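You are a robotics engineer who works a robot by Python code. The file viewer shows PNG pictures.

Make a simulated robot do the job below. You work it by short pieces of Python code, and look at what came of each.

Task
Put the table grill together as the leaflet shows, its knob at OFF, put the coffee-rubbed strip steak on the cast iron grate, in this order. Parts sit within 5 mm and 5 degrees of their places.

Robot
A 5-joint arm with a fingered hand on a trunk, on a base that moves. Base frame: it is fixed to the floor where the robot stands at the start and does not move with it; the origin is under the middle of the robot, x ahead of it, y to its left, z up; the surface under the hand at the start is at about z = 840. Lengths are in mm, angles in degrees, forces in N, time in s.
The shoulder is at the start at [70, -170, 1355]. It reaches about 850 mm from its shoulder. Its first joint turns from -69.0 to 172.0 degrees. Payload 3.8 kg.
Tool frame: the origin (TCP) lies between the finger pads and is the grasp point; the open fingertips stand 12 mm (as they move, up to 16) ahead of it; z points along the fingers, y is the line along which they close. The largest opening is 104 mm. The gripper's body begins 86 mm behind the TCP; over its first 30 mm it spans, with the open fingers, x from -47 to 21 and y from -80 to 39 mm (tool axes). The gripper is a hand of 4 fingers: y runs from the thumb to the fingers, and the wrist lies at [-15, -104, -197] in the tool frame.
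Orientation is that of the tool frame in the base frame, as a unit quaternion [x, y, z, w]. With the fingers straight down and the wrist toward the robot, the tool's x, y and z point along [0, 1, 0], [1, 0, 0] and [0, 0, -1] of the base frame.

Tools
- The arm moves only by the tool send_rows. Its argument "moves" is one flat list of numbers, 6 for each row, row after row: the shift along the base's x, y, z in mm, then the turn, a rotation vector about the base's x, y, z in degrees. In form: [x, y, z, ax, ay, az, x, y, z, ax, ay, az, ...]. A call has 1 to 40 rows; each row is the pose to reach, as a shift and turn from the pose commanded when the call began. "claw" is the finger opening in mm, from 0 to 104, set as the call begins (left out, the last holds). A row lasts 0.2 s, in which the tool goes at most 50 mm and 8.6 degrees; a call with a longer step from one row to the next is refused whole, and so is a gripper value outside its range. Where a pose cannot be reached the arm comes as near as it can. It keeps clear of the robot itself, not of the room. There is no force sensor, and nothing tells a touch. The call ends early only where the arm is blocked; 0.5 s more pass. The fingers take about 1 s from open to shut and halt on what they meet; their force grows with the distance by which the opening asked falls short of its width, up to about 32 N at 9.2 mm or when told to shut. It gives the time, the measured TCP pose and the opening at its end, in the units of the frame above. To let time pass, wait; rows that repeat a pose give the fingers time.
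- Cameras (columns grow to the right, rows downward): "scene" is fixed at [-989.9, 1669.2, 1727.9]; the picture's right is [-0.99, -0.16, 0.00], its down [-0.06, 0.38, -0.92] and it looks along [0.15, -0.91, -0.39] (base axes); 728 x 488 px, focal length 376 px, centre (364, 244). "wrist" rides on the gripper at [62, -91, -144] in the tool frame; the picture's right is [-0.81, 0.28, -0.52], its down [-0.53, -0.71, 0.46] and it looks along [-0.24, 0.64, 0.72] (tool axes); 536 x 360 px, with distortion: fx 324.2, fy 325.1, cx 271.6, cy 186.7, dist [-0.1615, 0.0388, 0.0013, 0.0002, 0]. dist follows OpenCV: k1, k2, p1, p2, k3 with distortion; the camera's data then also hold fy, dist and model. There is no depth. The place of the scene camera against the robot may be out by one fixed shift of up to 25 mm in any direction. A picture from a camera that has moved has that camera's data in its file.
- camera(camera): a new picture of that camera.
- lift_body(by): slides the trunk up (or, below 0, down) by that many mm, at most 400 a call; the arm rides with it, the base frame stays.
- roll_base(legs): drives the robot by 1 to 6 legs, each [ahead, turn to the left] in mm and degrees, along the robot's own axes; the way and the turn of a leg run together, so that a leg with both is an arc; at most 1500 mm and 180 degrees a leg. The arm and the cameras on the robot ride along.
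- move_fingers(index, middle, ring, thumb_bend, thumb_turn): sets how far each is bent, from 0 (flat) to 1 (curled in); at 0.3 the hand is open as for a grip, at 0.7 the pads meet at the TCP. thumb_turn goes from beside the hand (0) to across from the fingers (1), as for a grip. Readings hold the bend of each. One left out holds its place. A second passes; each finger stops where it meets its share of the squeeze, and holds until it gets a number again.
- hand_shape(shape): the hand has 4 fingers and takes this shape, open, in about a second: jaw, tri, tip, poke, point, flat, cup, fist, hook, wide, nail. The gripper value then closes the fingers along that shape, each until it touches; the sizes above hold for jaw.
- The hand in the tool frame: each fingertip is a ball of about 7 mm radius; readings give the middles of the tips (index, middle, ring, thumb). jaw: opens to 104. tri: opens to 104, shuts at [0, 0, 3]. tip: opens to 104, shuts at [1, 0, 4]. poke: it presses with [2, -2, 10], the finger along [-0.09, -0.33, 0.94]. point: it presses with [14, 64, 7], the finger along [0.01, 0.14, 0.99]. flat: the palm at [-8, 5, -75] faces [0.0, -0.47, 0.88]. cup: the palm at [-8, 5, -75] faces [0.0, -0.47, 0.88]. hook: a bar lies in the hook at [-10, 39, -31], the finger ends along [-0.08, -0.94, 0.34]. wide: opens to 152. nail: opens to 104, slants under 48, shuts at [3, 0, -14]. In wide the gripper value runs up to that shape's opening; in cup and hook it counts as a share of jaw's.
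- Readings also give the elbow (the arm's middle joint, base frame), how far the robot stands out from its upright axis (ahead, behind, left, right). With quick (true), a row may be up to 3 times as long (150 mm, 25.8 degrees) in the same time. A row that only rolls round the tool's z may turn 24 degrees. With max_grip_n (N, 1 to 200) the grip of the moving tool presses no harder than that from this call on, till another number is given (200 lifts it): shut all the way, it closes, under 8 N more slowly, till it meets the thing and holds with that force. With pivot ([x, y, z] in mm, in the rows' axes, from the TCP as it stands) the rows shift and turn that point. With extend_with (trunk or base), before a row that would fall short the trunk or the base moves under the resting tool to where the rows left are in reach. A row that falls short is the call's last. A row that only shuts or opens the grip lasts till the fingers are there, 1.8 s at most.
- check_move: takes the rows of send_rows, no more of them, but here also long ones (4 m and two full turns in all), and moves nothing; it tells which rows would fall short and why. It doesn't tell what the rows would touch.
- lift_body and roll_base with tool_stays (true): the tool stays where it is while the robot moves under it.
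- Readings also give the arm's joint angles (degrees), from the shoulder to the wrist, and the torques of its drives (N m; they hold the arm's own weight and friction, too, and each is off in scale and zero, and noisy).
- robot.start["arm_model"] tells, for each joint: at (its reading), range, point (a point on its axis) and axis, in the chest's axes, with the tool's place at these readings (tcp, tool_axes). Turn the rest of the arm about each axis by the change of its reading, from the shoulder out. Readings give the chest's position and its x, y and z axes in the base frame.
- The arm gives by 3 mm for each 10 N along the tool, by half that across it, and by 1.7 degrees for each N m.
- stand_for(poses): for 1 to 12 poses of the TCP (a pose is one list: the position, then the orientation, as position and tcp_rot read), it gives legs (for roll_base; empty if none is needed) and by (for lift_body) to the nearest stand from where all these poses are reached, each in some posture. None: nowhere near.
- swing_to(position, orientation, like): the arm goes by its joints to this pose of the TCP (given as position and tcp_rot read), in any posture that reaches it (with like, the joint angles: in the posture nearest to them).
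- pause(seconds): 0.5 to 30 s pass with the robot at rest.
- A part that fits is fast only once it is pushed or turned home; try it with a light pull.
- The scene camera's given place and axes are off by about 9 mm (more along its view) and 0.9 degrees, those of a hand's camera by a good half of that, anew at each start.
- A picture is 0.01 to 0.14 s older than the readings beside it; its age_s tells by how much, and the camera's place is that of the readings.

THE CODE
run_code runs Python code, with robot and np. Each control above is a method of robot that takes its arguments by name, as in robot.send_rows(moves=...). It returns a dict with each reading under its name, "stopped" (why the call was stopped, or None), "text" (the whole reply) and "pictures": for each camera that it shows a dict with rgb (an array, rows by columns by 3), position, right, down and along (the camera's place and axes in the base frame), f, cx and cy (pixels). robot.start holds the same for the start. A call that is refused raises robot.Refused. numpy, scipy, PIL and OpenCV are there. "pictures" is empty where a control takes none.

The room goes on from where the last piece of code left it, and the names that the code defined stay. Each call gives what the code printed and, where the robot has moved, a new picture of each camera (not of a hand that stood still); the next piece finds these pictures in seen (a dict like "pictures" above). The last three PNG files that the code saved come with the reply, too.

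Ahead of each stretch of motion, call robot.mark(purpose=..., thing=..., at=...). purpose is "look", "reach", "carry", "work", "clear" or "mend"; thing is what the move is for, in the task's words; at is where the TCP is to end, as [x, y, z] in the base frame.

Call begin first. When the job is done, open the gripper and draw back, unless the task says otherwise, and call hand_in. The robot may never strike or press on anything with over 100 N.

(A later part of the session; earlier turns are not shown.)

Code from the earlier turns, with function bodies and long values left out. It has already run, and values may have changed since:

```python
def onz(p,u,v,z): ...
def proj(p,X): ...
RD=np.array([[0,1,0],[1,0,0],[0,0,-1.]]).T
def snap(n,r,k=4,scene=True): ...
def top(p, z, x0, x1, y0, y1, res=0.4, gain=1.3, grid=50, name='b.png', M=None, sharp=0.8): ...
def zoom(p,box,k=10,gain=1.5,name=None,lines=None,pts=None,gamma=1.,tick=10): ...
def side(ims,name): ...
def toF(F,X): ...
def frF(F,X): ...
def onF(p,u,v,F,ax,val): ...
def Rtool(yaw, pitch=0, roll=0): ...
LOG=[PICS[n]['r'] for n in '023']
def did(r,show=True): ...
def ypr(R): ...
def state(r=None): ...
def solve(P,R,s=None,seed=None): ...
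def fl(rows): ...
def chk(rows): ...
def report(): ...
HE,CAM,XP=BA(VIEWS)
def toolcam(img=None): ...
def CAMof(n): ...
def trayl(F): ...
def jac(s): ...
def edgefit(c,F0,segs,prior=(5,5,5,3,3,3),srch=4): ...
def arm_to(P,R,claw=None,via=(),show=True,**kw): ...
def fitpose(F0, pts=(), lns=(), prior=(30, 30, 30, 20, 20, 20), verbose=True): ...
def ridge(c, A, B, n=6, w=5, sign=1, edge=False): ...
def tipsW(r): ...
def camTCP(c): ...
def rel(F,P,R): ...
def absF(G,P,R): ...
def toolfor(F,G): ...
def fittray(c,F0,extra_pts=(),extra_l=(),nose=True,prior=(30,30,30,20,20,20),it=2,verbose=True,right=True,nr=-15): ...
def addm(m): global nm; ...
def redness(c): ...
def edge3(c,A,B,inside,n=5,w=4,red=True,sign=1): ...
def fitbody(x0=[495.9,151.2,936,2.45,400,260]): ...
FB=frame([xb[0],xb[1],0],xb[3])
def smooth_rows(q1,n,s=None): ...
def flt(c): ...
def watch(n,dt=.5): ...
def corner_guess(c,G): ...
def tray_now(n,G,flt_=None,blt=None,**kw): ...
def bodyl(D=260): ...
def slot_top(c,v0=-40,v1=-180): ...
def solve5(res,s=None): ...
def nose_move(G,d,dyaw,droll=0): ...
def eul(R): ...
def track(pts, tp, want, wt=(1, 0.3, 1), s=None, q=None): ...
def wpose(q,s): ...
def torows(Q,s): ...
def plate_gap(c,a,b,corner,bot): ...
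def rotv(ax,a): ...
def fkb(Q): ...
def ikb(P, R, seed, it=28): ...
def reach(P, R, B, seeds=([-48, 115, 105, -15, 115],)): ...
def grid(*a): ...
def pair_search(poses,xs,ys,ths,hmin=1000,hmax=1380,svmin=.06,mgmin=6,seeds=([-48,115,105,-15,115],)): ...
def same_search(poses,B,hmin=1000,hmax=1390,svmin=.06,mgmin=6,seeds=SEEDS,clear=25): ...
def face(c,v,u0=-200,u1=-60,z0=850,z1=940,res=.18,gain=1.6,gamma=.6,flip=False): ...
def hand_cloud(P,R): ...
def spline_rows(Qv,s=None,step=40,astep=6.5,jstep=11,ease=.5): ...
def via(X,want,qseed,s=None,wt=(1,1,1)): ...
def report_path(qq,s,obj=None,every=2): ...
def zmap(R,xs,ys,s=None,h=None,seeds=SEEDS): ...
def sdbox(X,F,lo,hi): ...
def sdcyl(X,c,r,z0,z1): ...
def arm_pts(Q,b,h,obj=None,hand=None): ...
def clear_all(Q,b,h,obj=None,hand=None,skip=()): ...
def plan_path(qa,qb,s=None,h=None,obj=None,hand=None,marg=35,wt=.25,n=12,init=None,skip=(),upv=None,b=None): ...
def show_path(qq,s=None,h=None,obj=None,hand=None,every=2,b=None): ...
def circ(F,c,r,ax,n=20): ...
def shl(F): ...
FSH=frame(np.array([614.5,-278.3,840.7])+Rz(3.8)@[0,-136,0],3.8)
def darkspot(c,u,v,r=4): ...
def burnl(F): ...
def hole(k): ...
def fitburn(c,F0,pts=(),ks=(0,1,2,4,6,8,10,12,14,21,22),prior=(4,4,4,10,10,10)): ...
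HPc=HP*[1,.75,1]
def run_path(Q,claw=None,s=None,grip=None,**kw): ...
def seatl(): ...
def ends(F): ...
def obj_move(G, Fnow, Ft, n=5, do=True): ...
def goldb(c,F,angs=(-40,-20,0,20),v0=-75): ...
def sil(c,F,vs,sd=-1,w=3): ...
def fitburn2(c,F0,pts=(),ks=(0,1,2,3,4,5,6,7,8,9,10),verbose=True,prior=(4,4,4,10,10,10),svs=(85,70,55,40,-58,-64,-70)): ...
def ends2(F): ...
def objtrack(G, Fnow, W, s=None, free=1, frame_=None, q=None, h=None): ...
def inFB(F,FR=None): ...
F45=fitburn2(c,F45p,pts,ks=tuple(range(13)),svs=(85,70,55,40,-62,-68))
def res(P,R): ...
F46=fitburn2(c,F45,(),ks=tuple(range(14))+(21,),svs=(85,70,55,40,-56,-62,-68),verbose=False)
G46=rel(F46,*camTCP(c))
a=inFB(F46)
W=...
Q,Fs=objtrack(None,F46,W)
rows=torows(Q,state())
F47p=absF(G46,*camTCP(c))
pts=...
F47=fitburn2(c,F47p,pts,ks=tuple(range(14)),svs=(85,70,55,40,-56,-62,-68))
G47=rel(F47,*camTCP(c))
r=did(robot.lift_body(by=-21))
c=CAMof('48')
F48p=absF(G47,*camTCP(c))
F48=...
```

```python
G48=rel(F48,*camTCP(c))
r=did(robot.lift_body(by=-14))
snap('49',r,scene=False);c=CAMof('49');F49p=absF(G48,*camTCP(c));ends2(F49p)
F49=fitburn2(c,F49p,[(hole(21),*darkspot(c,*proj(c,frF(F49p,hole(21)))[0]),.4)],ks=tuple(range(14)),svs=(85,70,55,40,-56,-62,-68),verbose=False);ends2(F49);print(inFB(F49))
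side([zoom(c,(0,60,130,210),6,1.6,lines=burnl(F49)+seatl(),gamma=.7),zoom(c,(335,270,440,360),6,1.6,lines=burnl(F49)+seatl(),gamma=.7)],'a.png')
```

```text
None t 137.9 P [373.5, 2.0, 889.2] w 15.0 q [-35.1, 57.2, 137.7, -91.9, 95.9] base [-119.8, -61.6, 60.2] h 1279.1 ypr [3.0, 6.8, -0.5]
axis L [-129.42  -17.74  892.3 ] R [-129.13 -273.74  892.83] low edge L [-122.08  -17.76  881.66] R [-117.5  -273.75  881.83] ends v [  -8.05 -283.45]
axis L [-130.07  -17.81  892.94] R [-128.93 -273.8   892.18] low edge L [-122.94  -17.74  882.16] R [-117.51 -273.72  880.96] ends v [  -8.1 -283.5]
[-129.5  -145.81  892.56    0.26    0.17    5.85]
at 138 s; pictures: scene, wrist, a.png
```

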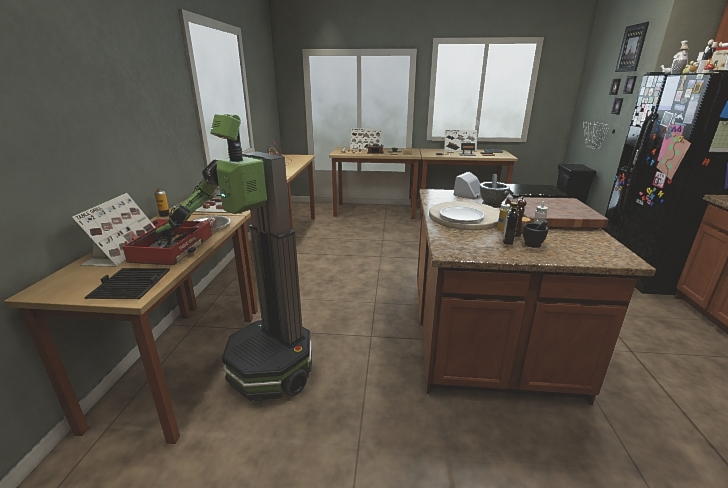

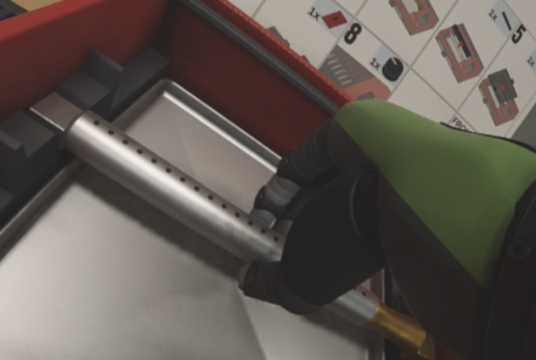

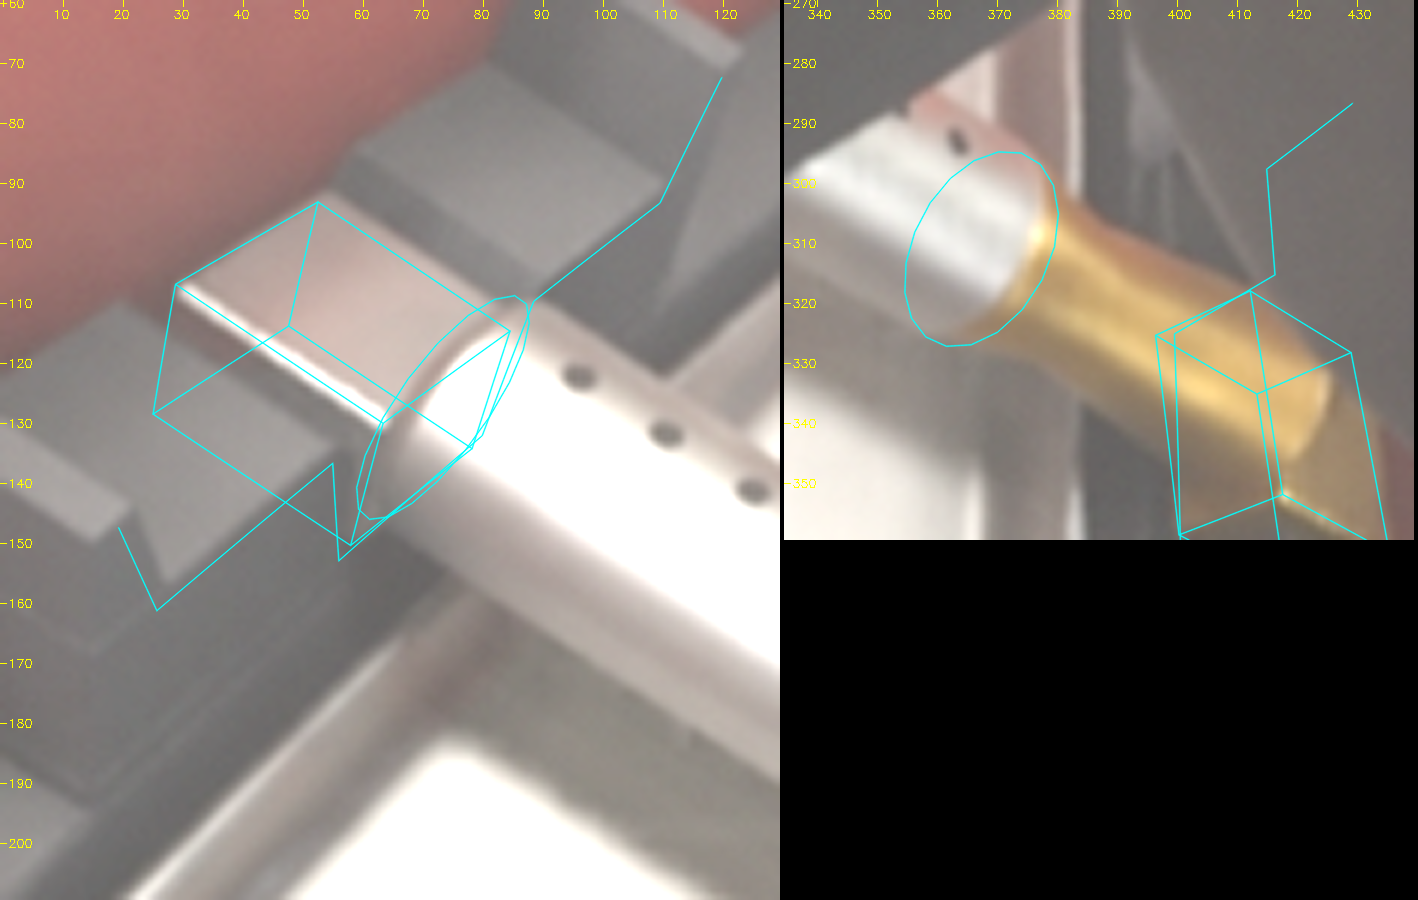

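```python
robot.mark(purpose='clear',thing='burner',at=[373,2,985])
r=did(robot.send_rows(moves=[0,0,0,0,0,0],claw=50,max_grip_n=200))
snap('50',r,scene=False);c=CAMof('50')
F50p=(F49[0]-[0,0,1.5],FB[1])
F50=fitburn2(c,F50p,[(hole(21),*darkspot(c,*proj(c,frF(F50p,hole(21)))[0]),2)],ks=tuple(range(12)),svs=(85,70,55,40),verbose=False);ends2(F50);print(inFB(F50))
side([zoom(c,(0,60,130,210),6,1.6,lines=burnl(F50)+seatl(),gamma=.7),zoom(c,(335,270,440,360),6,1.6,lines=burnl(F50)+seatl(),gamma=.7)],'a.png')
side([zoom(CAM['32'],(55,20,175,140),6,1.6,gamma=.7),zoom(CAM['31'],(45,110,145,200),7,1.6,gamma=.7)],'b.png')
side([zoom(CAM['34'],(45,120,145,220),7,1.6,gamma=.7),zoom(CAM['34'],(240,250,340,340),7,1.6,gamma=.7)],'c.png')
```

```text
None t 139.4 P [373.1, 0.7, 890.1] w 49.2 q [-35.2, 57.1, 137.6, -91.7, 95.8] base [-119.8, -61.6, 60.2] h 1279.2 ypr [3.2, 6.7, -0.6]
axis L [-131.62  -18.27  892.73] R [-129.22 -274.25  891.33] low edge L [-124.24  -18.14  882.11] R [-117.56 -274.08  880.37] ends v [  -8.55 -283.94]
[-130.42 -146.26  892.03    0.54    0.31    4.56]
at 139 s; pictures: scene, wrist, a.png, b.png, c.png
```

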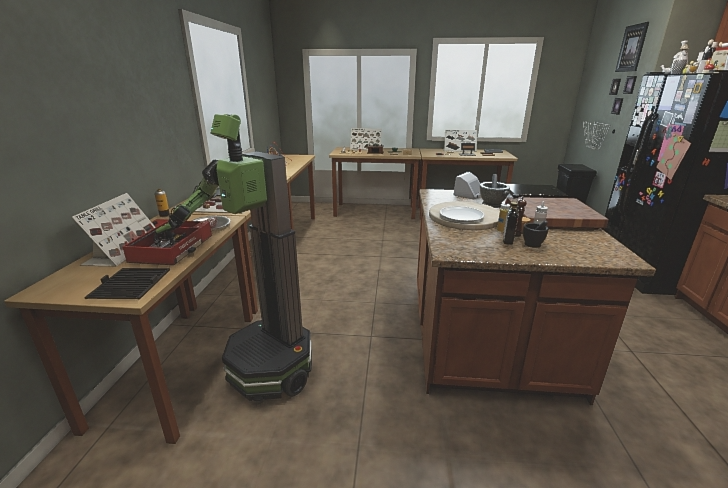

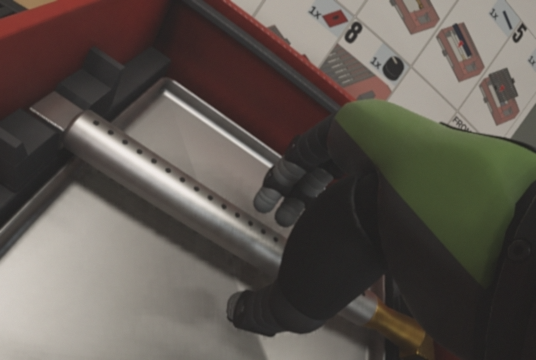

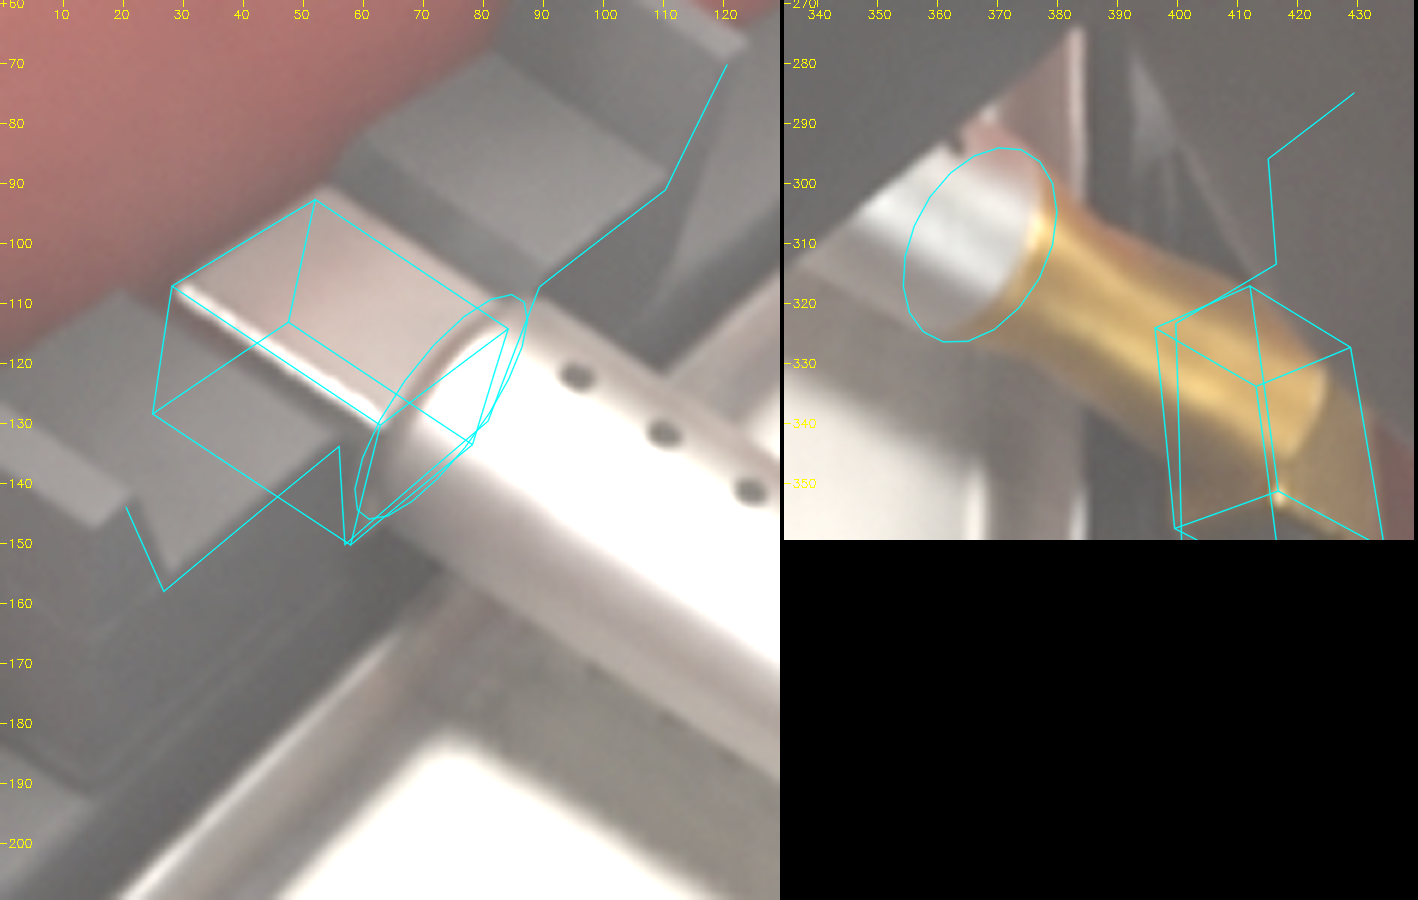

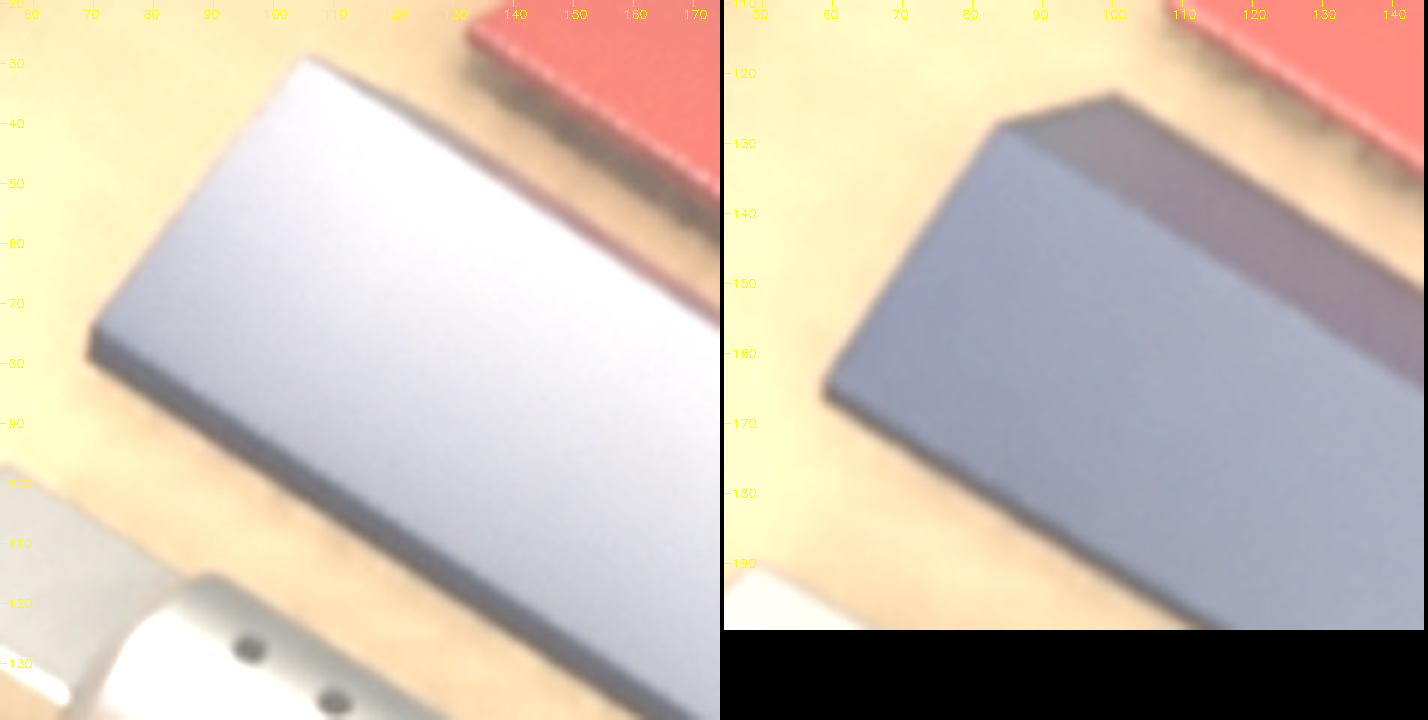

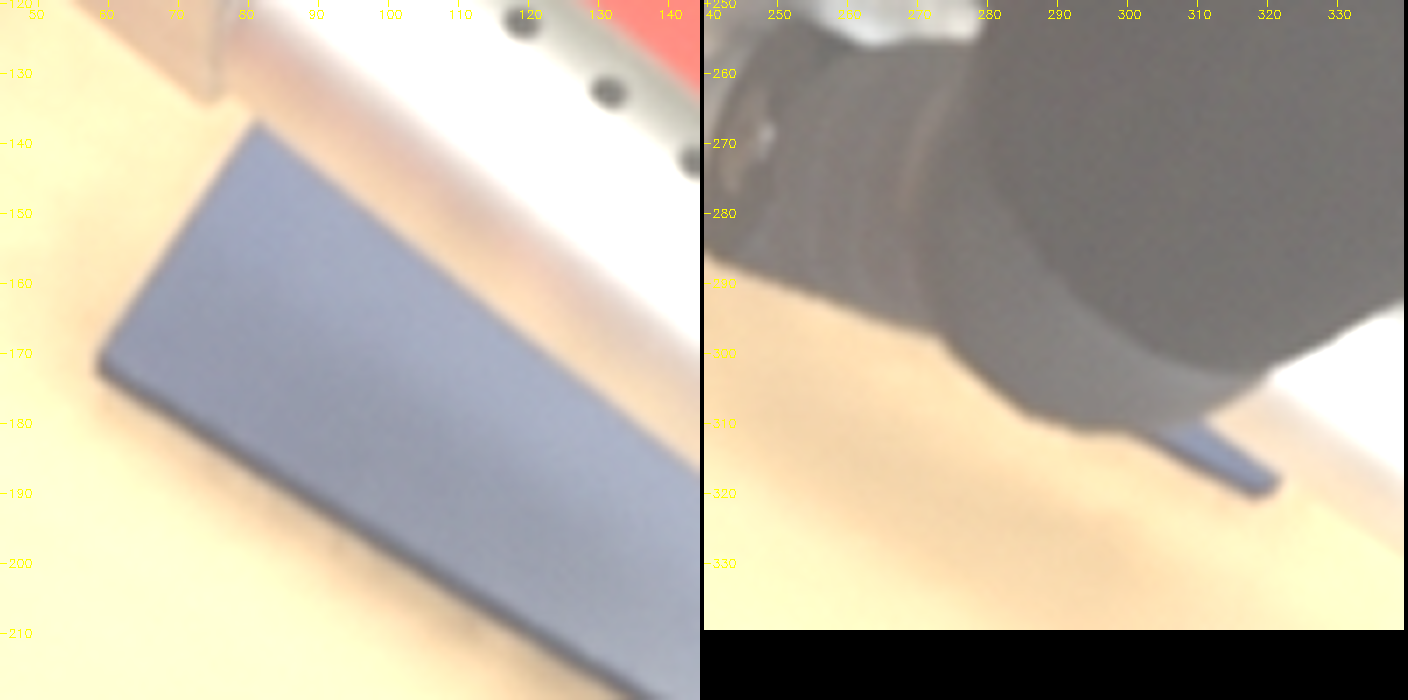

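```python
print(FSH[0],ypr(FSH[1]@RD))
c=CAM['32']
A=toF(FSH,onz(c,69.3,80,840));print('skirt bottom',A)
print('skirt top',onF(c,70.2,73.7,FSH,0,A[0]))
for u,v in ((120,112.3),(160,137)): print(toF(FSH,onz(c,u,v,840)))
for n,(u,v) in (('32',(132.3,25.3)),): print('lid FL top',toF(FSH,onz(CAM[n],u,v,845)))
seenT={}
for r_ in LOG:
    if r_.get('shape') in('tri','jaw'): seenT[(r_['shape'],int(r_['width']/3)*3)]=r_['fingertips']
for k in sorted(seenT): print(k,seenT[k])
s=state()
for pit in (-2,0,1.5,3):
  for yw in (3.8,):
    Rg=Rtool(yw,pit,0);x,e=solve(frF(FSH,(0,0,0))+[0,0,10.5],Rg,s,seed=np.r_[-42,59,26,26,101,1290]);print(pit,x,e)
a=top(CAM['31'],845,560,800,-620,-240,res=.35,gain=1.5,name='a.png')
```

```text
[ 623.51 -414.    840.7 ] [3.8, -0.0, 0.0]
skirt bottom [-29.77 134.47  -0.7 ]
skirt top [-29.77 134.5    4.38]
[-29.53  98.53  -0.7 ]
[-28.9  70.5  -0.7]
lid FL top [ 44.94 138.81   4.3 ]
('jaw', 102) [[6.1, 57.9, 2.9], [-10.9, 58.8, 2.8], [-27.7, 59.4, 0.6], [-0.4, -59.8, 2.1]]
('tri', 3) [[8.6, 8.2, 3.1], [-8.3, 3.8, 1.2], [-25.4, -3.7, -65.7], [1.0, -2.3, -0.8]]
('tri', 6) [[9.0, 7.9, 2.2], [-9.1, 5.3, 2.0], [-25.4, -3.7, -65.7], [-0.1, -1.6, -0.7]]
('tri', 9) [[7.5, 8.1, 0.9], [-9.0, 5.1, 0.7], [-25.4, -3.7, -65.7], [-1.2, -4.2, -0.4]]
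('tri', 12) [[9.3, 16.0, 3.5], [-6.9, 14.0, 4.1], [-25.4, -3.7, -65.7], [4.5, -14.6, 2.4]]
('tri', 15) [[7.5, 14.3, 3.1], [-8.1, 13.4, 4.0], [-25.2, -3.9, -65.3], [0.2, -15.9, 2.9]]
('tri', 21) [[9.3, 19.5, 3.8], [-9.1, 20.4, 2.8], [-24.9, -4.2, -65.2], [-1.6, -22.5, 2.2]]
('tri', 24) [[8.7, 21.4, 4.8], [-10.3, 20.8, 3.0], [-26.0, -7.0, -61.5], [0.1, -20.7, 1.8]]
('tri', 33) [[8.8, 23.5, 4.2], [-8.7, 24.3, 4.3], [-24.9, -7.0, -54.5], [-0.7, -24.4, 2.7]]
('tri', 36) [[9.0, 24.9, 4.0], [-8.2, 25.6, 4.2], [-25.5, -7.1, -55.1], [0.3, -27.3, 2.6]]
('tri', 39) [[9.0, 24.9, 4.0], [-9.4, 26.2, 3.6], [-25.0, -6.8, -55.9], [-1.2, -27.4, 2.2]]
('tri', 48) [[9.0, 32.0, 4.6], [-7.5, 32.3, 4.6], [-24.8, -7.1, -55.3], [-0.5, -32.6, 2.9]]
('tri', 96) [[9.3, 59.3, 3.4], [-9.1, 60.0, 4.0], [-24.9, -6.2, -55.6], [-0.4, -59.5, 0.8]]
('tri', 102) [[9.0, 58.0, 3.2], [-8.9, 59.0, 4.7], [-24.8, -7.3, -50.0], [-0.4, -59.8, 2.1]]
-2 [ -59.89   73.99   30.16   30.01  122.53 1260.21] 4.29596569323475e-13
0 [ -56.62   72.09   30.15   28.04  119.29 1270.74] 3.653009172459875e-13
1.5 [ -53.94   70.58   29.74   26.89  116.66 1278.57] 2.8996552366873143e-13
3 [ -51.06   69.02   28.95   26.04  113.84 1286.38] 2.259641565335869e-11
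at 139 s; pictures: a.png
```

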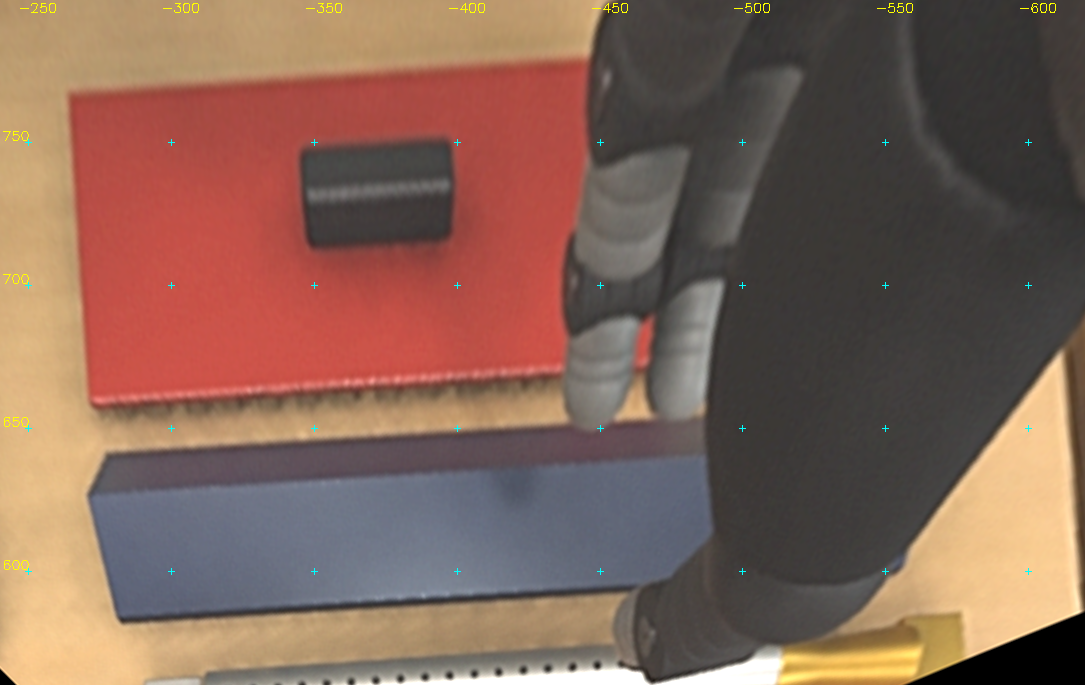

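```python
s=state();PS=frF(FSH,(-.8,-1,0));PS[2]=850.5
xs,e=solve(PS,Rtool(3.8,1.5,0),s,seed=np.r_[-54,70,30,27,117,1280]);print(xs,e)
H1=1370
Q,cost=plan_path(s['q'],xs[:5],s,h=H1,hand=HPc,wt=.12,marg=35);print(cost)
rows,qq=spline_rows(Q[1:],s);print(len(rows));show_path(qq,s,h=H1,hand=HPc)
```

```text
[ -53.85   70.45   29.55   27.04  116.5  1278.15] 2.450932852134712e-13
838.9607070362596
23
0 [-35.18  58.9  137.17 -93.35  96.97] [383.45  -4.47 984.77] [ 2.13  8.25 -2.18] {'table': 100, 'body': 30}
2 [-35.67  65.71 134.1  -99.51 101.86] [ 426.65  -34.6  1004.25] [-2.66 15.17 -7.87] {'table': 113, 'body': 42, 'leaf': 138}
4 [ -37.77   70.89  127.4  -103.69  106.95] [ 472.22  -79.57 1013.96] [ -8.58  22.72 -13.75] {'table': 115, 'body': 44, 'leaf': 111}
6 [ -41.18   74.41  117.69 -104.73  111.94] [ 517.1  -136.16 1017.18] [-13.96  30.51 -19.13] {'table': 111, 'body': 40, 'leaf': 83}
8 [ -45.52   75.99  106.05 -100.48  116.16] [ 556.58 -199.58 1010.05] [-16.89  36.04 -23.54] {'table': 100, 'body': 37, 'leaf': 55}
10 [-50.05  76.16  93.27 -87.91 118.84] [ 592.88 -261.52  988.19] [-16.02  36.14 -26.1 ] {'table': 78, 'body': 52, 'leaf': 35}
12 [-53.47  76.12  80.15 -67.56 119.71] [ 628.19 -309.39  960.74] [-12.38  30.65 -25.31] {'table': 53, 'body': 62, 'leaf': 45}
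14 [-55.44  75.81  68.69 -46.88 119.6 ] [ 650.12 -342.76  941.37] [ -8.73  23.66 -22.35] {'table': 39, 'body': 70, 'leaf': 64, 'wall': 133}
16 [-56.29  75.03  57.83 -26.2  119.03] [ 658.96 -368.4   930.36] [ -5.31  16.49 -17.82] {'table': 35, 'body': 84, 'leaf': 88, 'can': 138, 'wall': 126}
18 [-56.1   73.64  47.11  -5.52 118.2 ] [ 654.37 -388.91  927.39] [ -1.96   9.77 -11.86] {'table': 39, 'body': 108, 'leaf': 120, 'can': 122, 'wall': 131}
20 [-54.89  71.71  36.08  15.15 117.16] [ 637.63 -405.69  933.45] [ 1.56  4.12 -4.68] {'table': 52, 'body': 147, 'can': 119, 'wall': 149}
22 [-53.85  70.45  29.55  27.04 116.5 ] [ 622.78 -413.83  941.17] [ 3.77  1.5  -0.14] {'table': 63, 'can': 121}
at 139 s; pictures: none, as the robot has not moved
```

```python
print(HPc.shape)
Rg=Rtool(3.8,1.5,0);FSH0=(np.array([FSH[0][0],FSH[0][1],840.]),FSH[1]);GS=rel(FSH0,PS,Rg)
SHP=np.array([(u,v,z) for v in np.linspace(-137,137,7) for u,z in((-29,0),(29,0),(0,22))]);SHt=frF(GS,SHP)
FSt=(frF(FB,(-129.4,-146.6,896)),FB[1]);Pt,Rt=toolfor(FSt,GS);xt,e=solve(Pt,Rt,s,seed=np.r_[-31,46,128,-87,85,1350]);print(xt,e)
for H2 in (1425,1460):
    Qb,cost=plan_path(xs[:5],xt[:5],s,h=H2,hand=HPc,obj=SHt,wt=.25,marg=35);print(H2,cost)
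    p_,m_,_,_=fkb(Qb);show_path(Qb,s,h=H2,hand=HPc,obj=SHt,every=1)
```

```text
(19, 3)
[ -33.83   48.52  128.33  -83.04   89.84 1353.08] 2.974564362585115e-13
1425 73219.02263437783
0 [-53.85  70.45  29.55  27.04 116.5 ] [ 622.78 -413.83  996.17] [ 3.77  1.5  -0.14] {'table': 117, 'body': 92, 'leaf': 44, 'can': 88}
1 [-52.49  66.96  36.77  16.02 113.96] [ 602.73 -409.37  952.93] [ 0.9   2.07 -2.15] {'table': 68, 'body': 66, 'leaf': 38, 'can': 115}
2 [-51.14  64.32  45.74  10.43 109.72] [ 574.49 -363.79  911.08] [ 4.03  0.05 -0.28] {'table': 31, 'body': 26, 'leaf': 5, 'can': 147}
3 [-49.49  65.3   55.19   2.82 106.54] [ 576.91 -299.69  900.43] [8.37 0.95 0.14] {'table': 21, 'body': 21, 'leaf': 0}
4 [-47.71  65.88  62.12  -6.81 106.68] [ 583.47 -260.99  899.74] [ 7.1   3.12 -0.62] {'table': 18, 'body': 21, 'leaf': -11}
5 [-44.3   64.99  70.16 -18.67 105.12] [ 582.56 -214.72  898.79] [ 5.26  5.69 -1.29] {'table': 15, 'body': 23, 'leaf': -30}
6 [-40.93  62.37  79.93 -27.59 100.39] [ 555.83 -151.32  894.21] [ 7.39  5.89 -0.02] {'table': 13, 'body': -1, 'leaf': -16}
7 [-39.84  55.64  87.11 -35.73  95.55] [ 497.85 -129.92  867.22] [6.05 2.57 0.  ] {'table': -11, 'body': -17, 'leaf': 17}
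8 [-38.04  53.84  93.02 -44.45  95.34] [ 482.12 -104.08  874.77] [3.29 2.7  0.  ] {'table': -4, 'body': -24, 'leaf': 31}
9 [-36.56  52.68 101.26 -53.99  94.17] [460.79 -69.66 894.02] [ 2.66  2.83 -0.  ] {'table': 14, 'body': -43, 'leaf': 55}
10 [-30.58  57.96 112.78 -64.84  90.56] [479.36   7.47 977.49] [8.64 9.87 0.31] {'table': 92, 'body': 21, 'leaf': 76}
11 [-30.55  53.77 120.56 -73.76  89.82] [432.87  15.88 983.22] [6.09 7.02 1.19] {'table': 99, 'body': 28, 'leaf': 117}
12 [-33.83  48.52 128.33 -83.04  89.84] [370.39  -1.69 977.24] [ 2.38  1.5  -0.14] {'table': 98, 'body': 27}
1460 907.9307431372827
0 [-53.85  70.45  29.55  27.04 116.5 ] [ 622.78 -413.83 1031.17] [ 3.77  1.5  -0.14] {'body': 114, 'leaf': 51, 'can': 88}
1 [-58.37  74.03  38.39  33.03 119.01] [ 597.53 -341.56 1017.25] [12.86 -6.26  7.32] {'table': 117, 'body': 92, 'leaf': 56, 'can': 127}
2 [-61.58  78.21  47.11  37.36 121.23] [ 566.4  -269.76 1010.29] [ 22.14 -12.66  14.94] {'table': 90, 'body': 79, 'leaf': 48}
3 [-63.46  82.81  55.91  39.49 122.73] [ 532.59 -200.01 1009.04] [ 31.67 -17.17  21.95] {'table': 73, 'body': 55, 'leaf': 48}
4 [-64.    87.7   64.85  38.37 122.7 ] [ 501.28 -134.35 1011.33] [ 41.   -19.01  26.63] {'table': 66, 'body': 34, 'leaf': 34}
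5 [-63.46  92.69  73.84  32.14 119.81] [ 480.4   -76.65 1012.57] [ 49.   -17.54  26.  ] {'table': 69, 'body': 34, 'leaf': 34}
6 [-61.19  94.49  83.13  21.06 115.56] [ 465.18  -31.9  1009.55] [ 52.41 -13.42  22.22] {'table': 74, 'body': 35, 'leaf': 34}
7 [-57.98  92.88  92.27   6.39 110.3 ] [ 456.59   -2.2  1005.69] [51.63 -7.94 16.33] {'table': 85, 'body': 36, 'leaf': 36}
8 [-54.26  87.87 101.2  -10.31 104.97] [ 448.64   13.2  1003.28] [47.03 -2.57 10.6 ] {'table': 97, 'body': 36, 'leaf': 48}
9 [-50.09  79.9  109.62 -27.88 100.29] [ 437.02   17.44 1003.27] [38.85  1.7   6.54] {'table': 109, 'body': 38, 'leaf': 71}
10 [-45.4   69.86 117.18 -45.85  96.41] [ 419.96   14.21 1004.97] [27.75  4.05  4.29] {'table': 115, 'body': 44, 'leaf': 107}
11 [-40.03  59.03 123.54 -64.21  93.01] [ 397.79    7.01 1008.08] [15.14  3.98  2.59] {'table': 122, 'body': 51}
12 [-33.83  48.52 128.33 -83.04  89.84] [ 370.39   -1.69 1012.24] [ 2.38  1.5  -0.14] {'table': 133, 'body': 62}
at 139 s; pictures: none, as the robot has not moved
```

```python
r=did(robot.lift_body(by=float(round(H1-s['h']))))
robot.mark(purpose='reach',thing='heat shield',at=PS.round().tolist())
r=run_path(Q,claw=67)
snap('51',r);c=CAMof('51')
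def shl2(F): return [frF(F,[(-29.3,v,0),(-29.3,v,5),(0,v,22.7),(29.3,v,5),(29.3,v,0)]) for v in(-136,136)]+[frF(F,[(u,-136,z),(u,136,z)]) for u,z in((-29.3,0),(-29.3,5),(0,22.7),(29.3,5))]
zoom(c,(0,20,440,360),3,1.4,'a.png',lines=shl2(FSH0),gamma=.8,tick=20)
```

```text
None t 141.0 P [374.3, 0.9, 979.6] w 49.2 q [-35.2, 57.3, 137.7, -91.7, 96.0] base [-119.8, -61.6, 60.2] h 1370.8 ypr [3.0, 6.9, -0.6]
None t 146.1 P [623.0, -415.8, 941.1] w 65.7 q [-53.9, 70.4, 29.1, 27.6, 116.5] base [-119.8, -61.6, 60.2] h 1370.7 ypr [3.8, 1.4, -0.1]
23 rows; joint miss [-0.05 -0.05 -0.45  0.56  0.  ] tips [[8.7, 41.3, 3.8], [-8.8, 41.0, 3.7], [-24.8, -7.1, -55.3], [-0.7, -40.5, 2.9]]
at 146 s; pictures: scene, wrist, a.png
```

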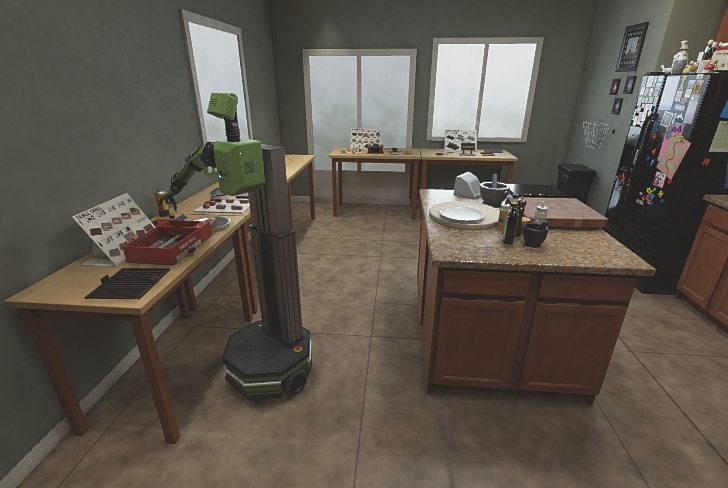

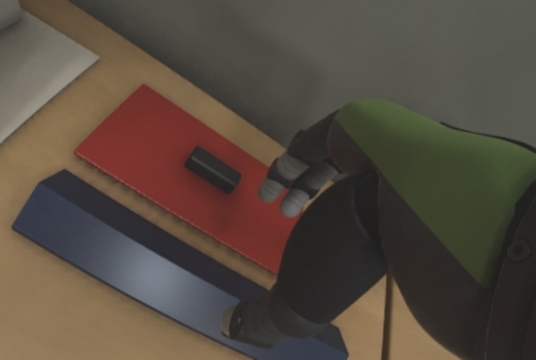

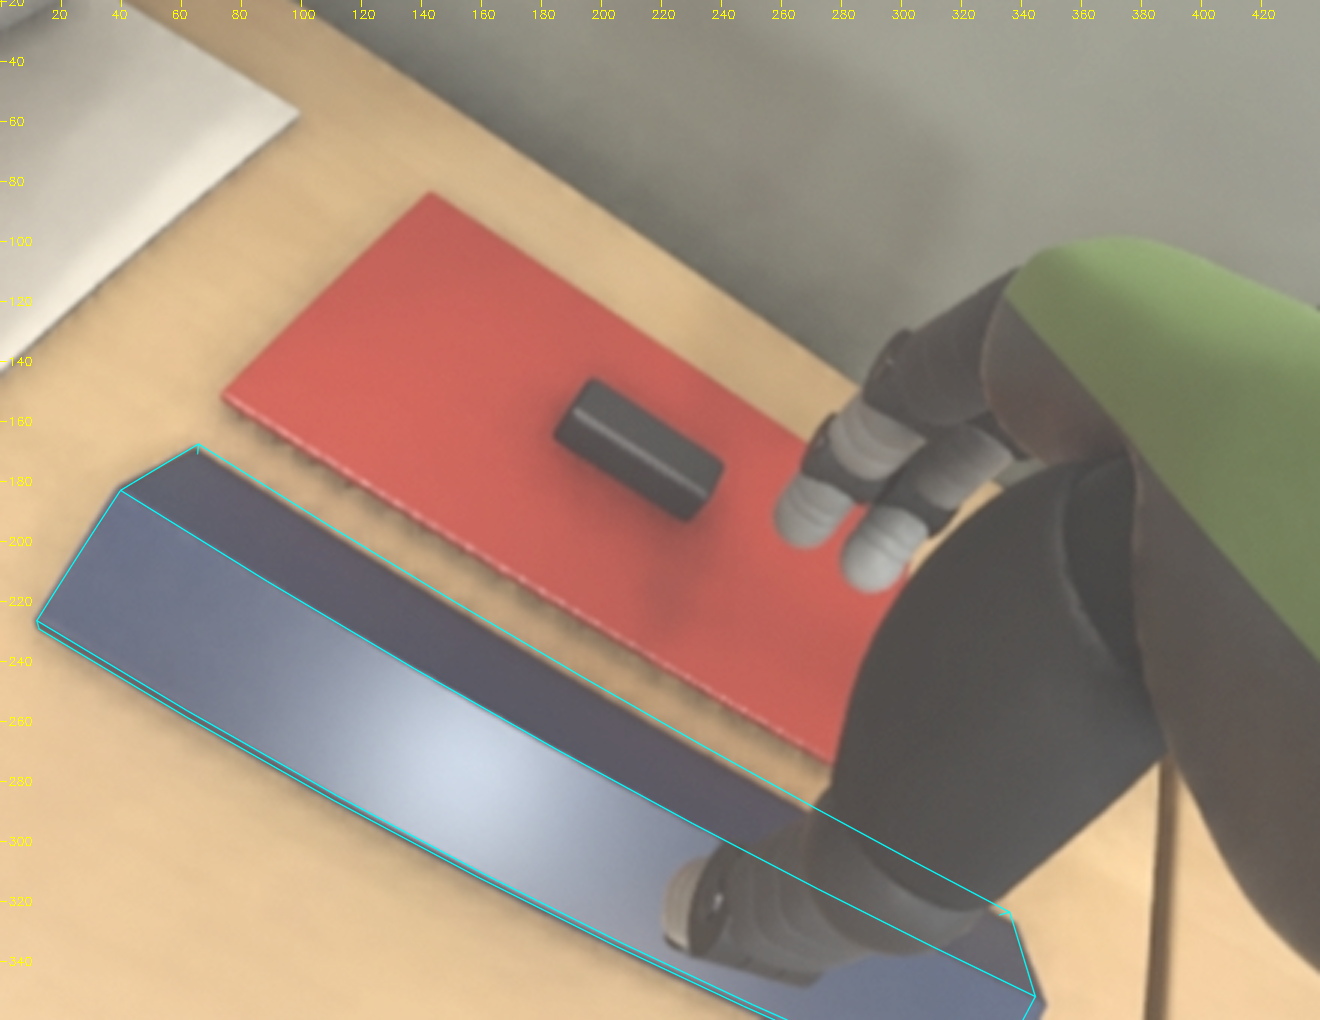

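```python
r=did(robot.lift_body(by=-91))
snap('52',r,scene=False);c=CAMof('52');print(tipsW(r),toF(FSH0,tipsW(r)))
zoom(c,(180,150,360,330),6,1.8,'a.png',lines=shl2(FSH0),gamma=.8,tick=20)
```

```text
None t 147.7 P [622.4, -415.4, 851.3] w 65.7 q [-54.2, 70.6, 29.3, 27.6, 116.8] base [-119.8, -61.6, 60.2] h 1279.5 ypr [3.8, 1.3, -0.2]
[[ 663.11 -403.98  848.4 ]
 [ 663.25 -422.61  848.04]
 [ 615.71 -440.5   906.51]
 [ 582.11 -418.8   847.49]] [[ 40.17   7.37   8.4 ]
 [ 39.08 -11.23   8.04]
 [ -9.54 -25.93  66.51]
 [-41.63  -2.04   7.49]]
at 148 s; pictures: scene, wrist, a.png
```

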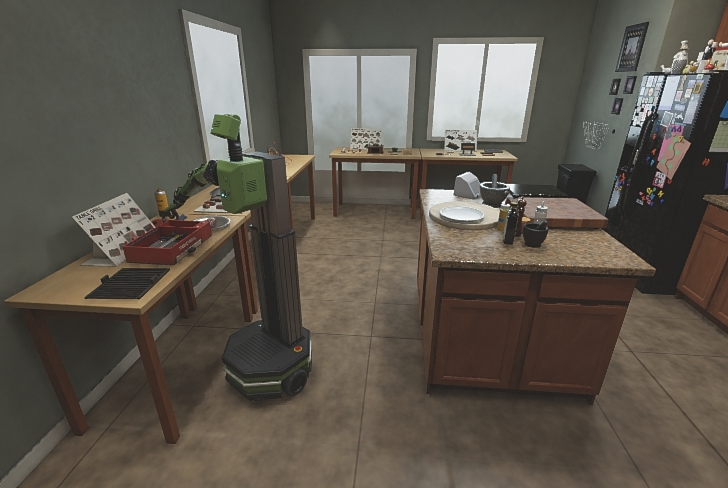

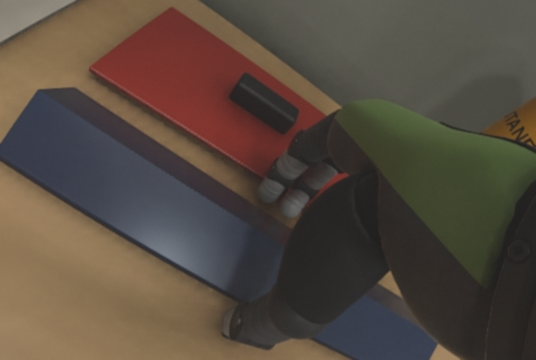

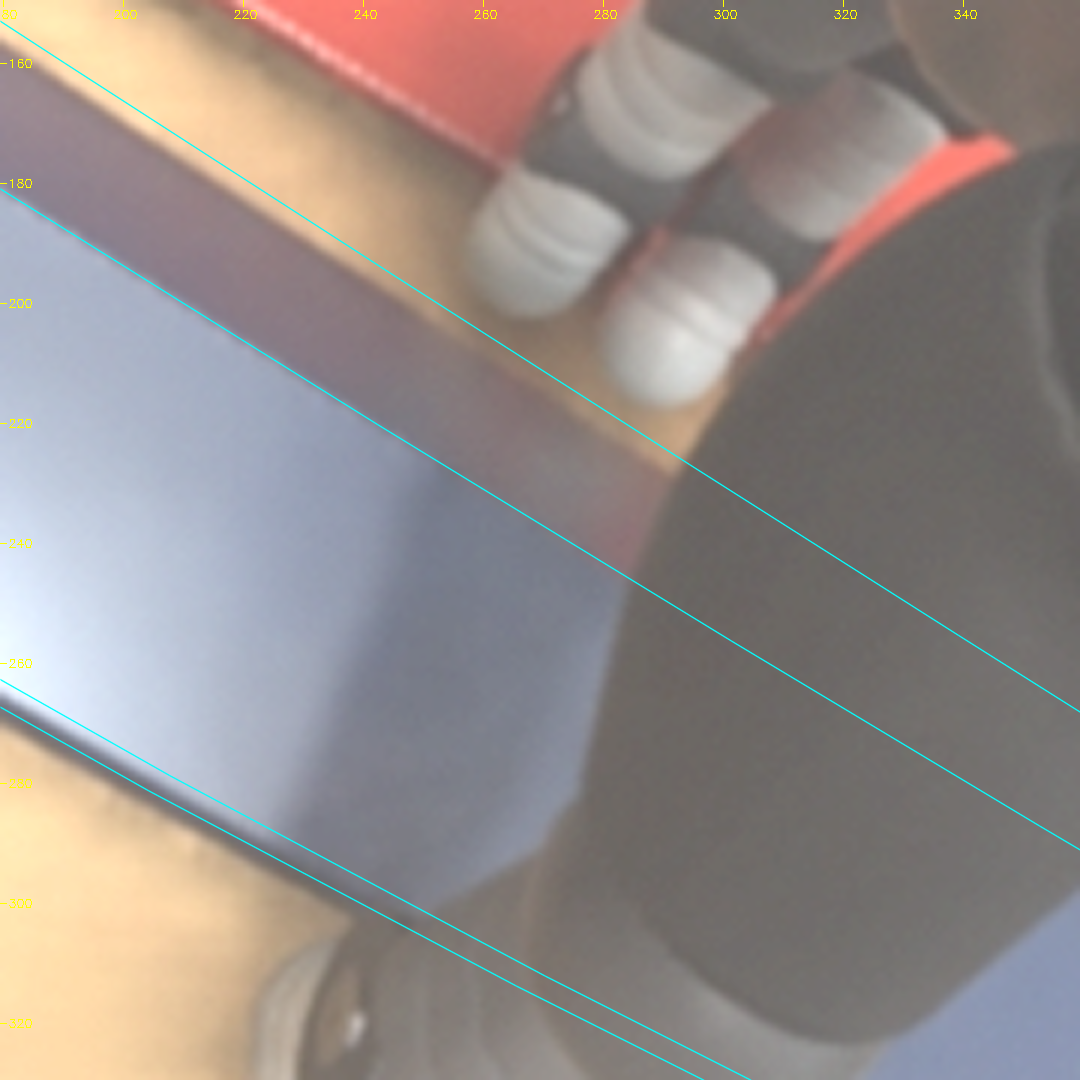

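```python
r=did(robot.lift_body(by=-3));print(r['fingertips'],tipsW(r)[:,2],r['joint torques'],LOG[-2]['joint torques'])
r=did(robot.send_rows(moves=[0,0,0,0,0,0],claw=0,max_grip_n=12))
snap('53',r,scene=False);c=CAMof('53');print(r['fingertips'],toF(FSH0,tipsW(r)))
zoom(c,(0,20,440,360),3,1.6,'a.png',lines=shl2(FSH0),gamma=.8,tick=20)
```

```text
None t 148.2 P [622.1, -415.8, 851.1] w 65.7 q [-54.6, 70.9, 29.2, 27.8, 117.2] base [-119.8, -61.6, 60.2] h 1277.1 ypr [3.7, 1.1, -0.2]
[[8.7, 41.3, 3.8], [-8.1, 40.3, 3.7], [-24.8, -7.1, -55.3], [-0.7, -40.5, 2.9]] [848.08 848.22 906.34 847.41] [-4.2, 9.1, 0.07, -1.19, -0.04, -0.02, -0.05] [-4.05, 10.63, 0.06, -2.37, -0.04, -0.22, 0.06]
None t 149.3 P [621.6, -415.9, 852.1] w 56.4 q [-55.0, 71.0, 29.4, 27.8, 117.5] base [-119.8, -61.6, 60.2] h 1277.2 ypr [3.8, 0.8, -0.2]
[[9.0, 36.0, 4.5], [-8.6, 32.2, 3.6], [-24.8, -7.1, -55.3], [0.5, -40.0, 2.9]] [[ 34.02   7.22   8.08]
 [ 30.21 -10.37   8.98]
 [ -9.91 -26.39  67.38]
 [-41.99  -1.29   8.64]]
at 149 s; pictures: scene, wrist, a.png
```

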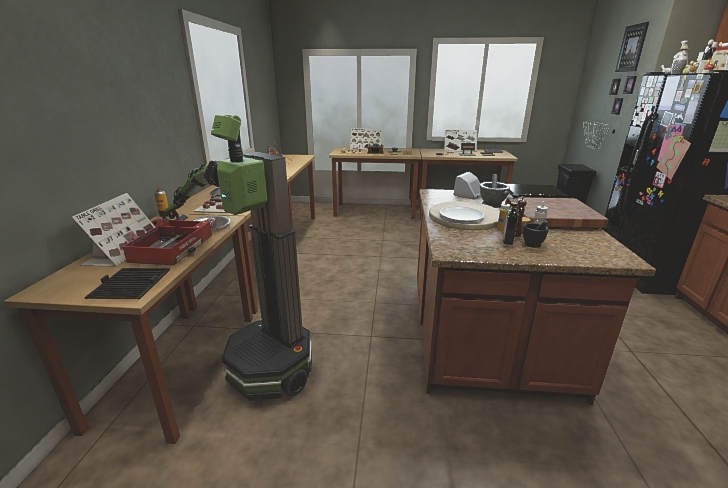

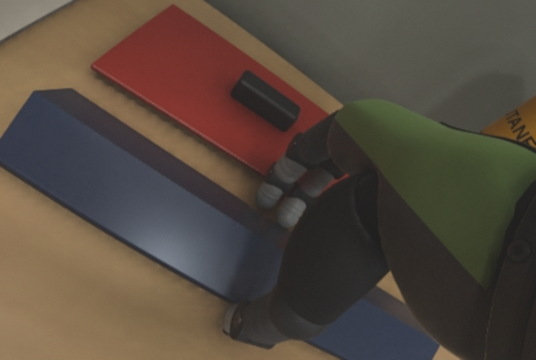

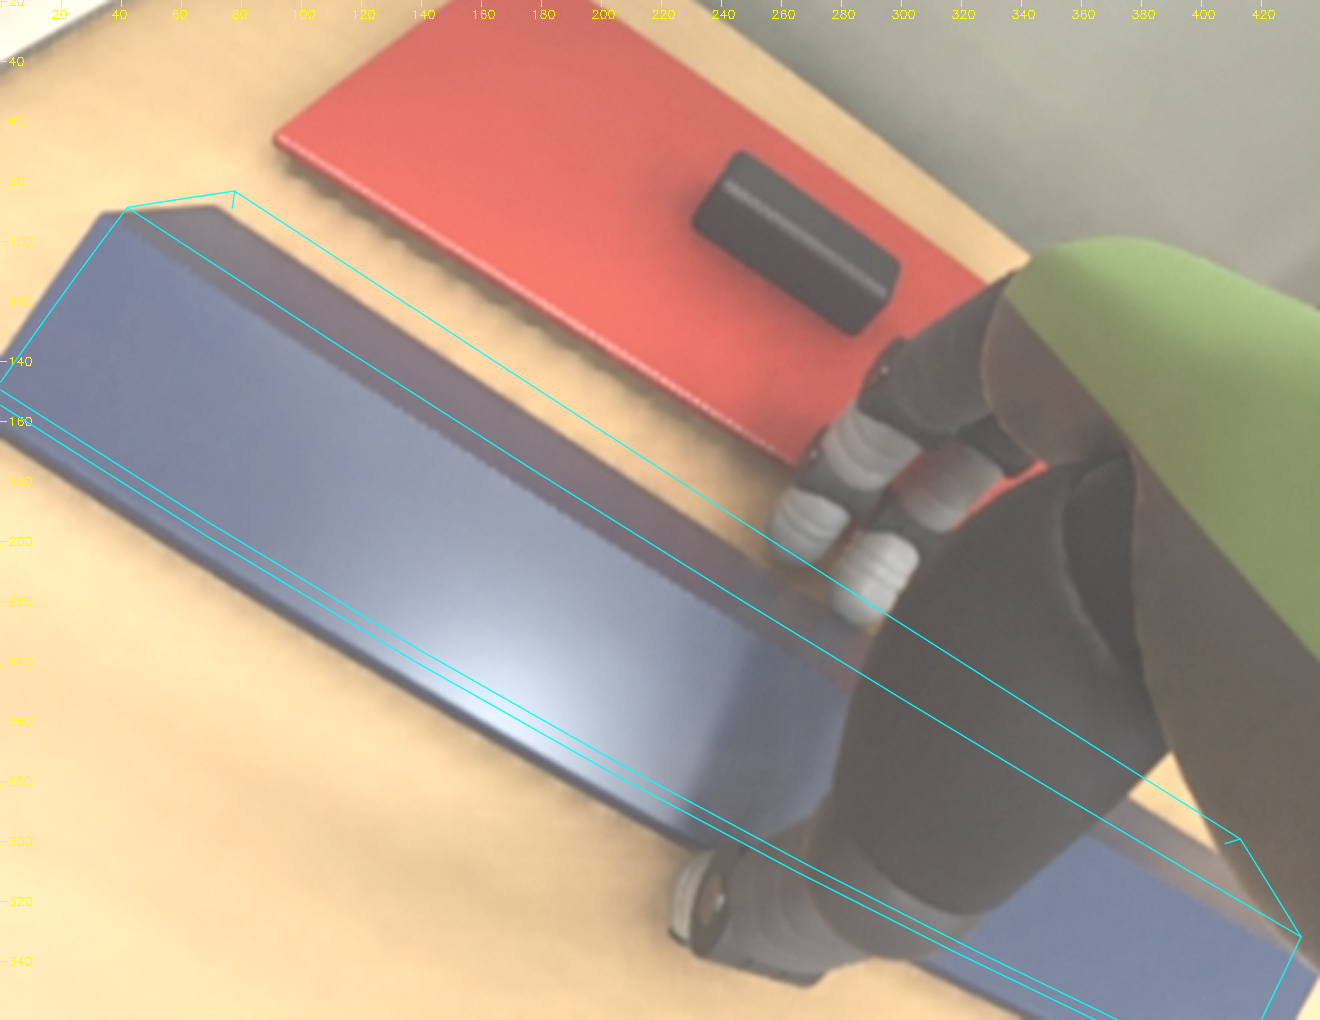

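```python
r=did(robot.lift_body(by=2.5))
snap('54',r,scene=False);c=CAMof('54');print(r['fingertips'],toF(FSH0,tipsW(r)),r['joint torques'])
side([zoom(CAM['53'],(210,170,320,350),5,1.8,gamma=.8,tick=20),zoom(c,(210,170,320,350),5,1.8,gamma=.8,tick=20)],'a.png')
```

```text
None t 150.2 P [621.5, -415.8, 851.2] w 50.8 q [-54.7, 70.9, 29.1, 28.1, 117.3] base [-119.8, -61.6, 60.2] h 1277.2 ypr [3.8, 0.9, -0.1]
[[9.2, 30.3, 4.3], [-8.8, 29.0, 4.1], [-24.9, -6.4, -60.4], [-0.5, -37.1, 3.1]] [[ 28.23   7.54   7.35]
 [ 26.93 -10.46   7.57]
 [ -9.46 -26.45  71.54]
 [-39.18  -2.17   7.53]] [-2.89, 10.25, 0.05, -2.74, -0.03, -0.48, -0.06]
at 150 s; pictures: scene, wrist, a.png
```

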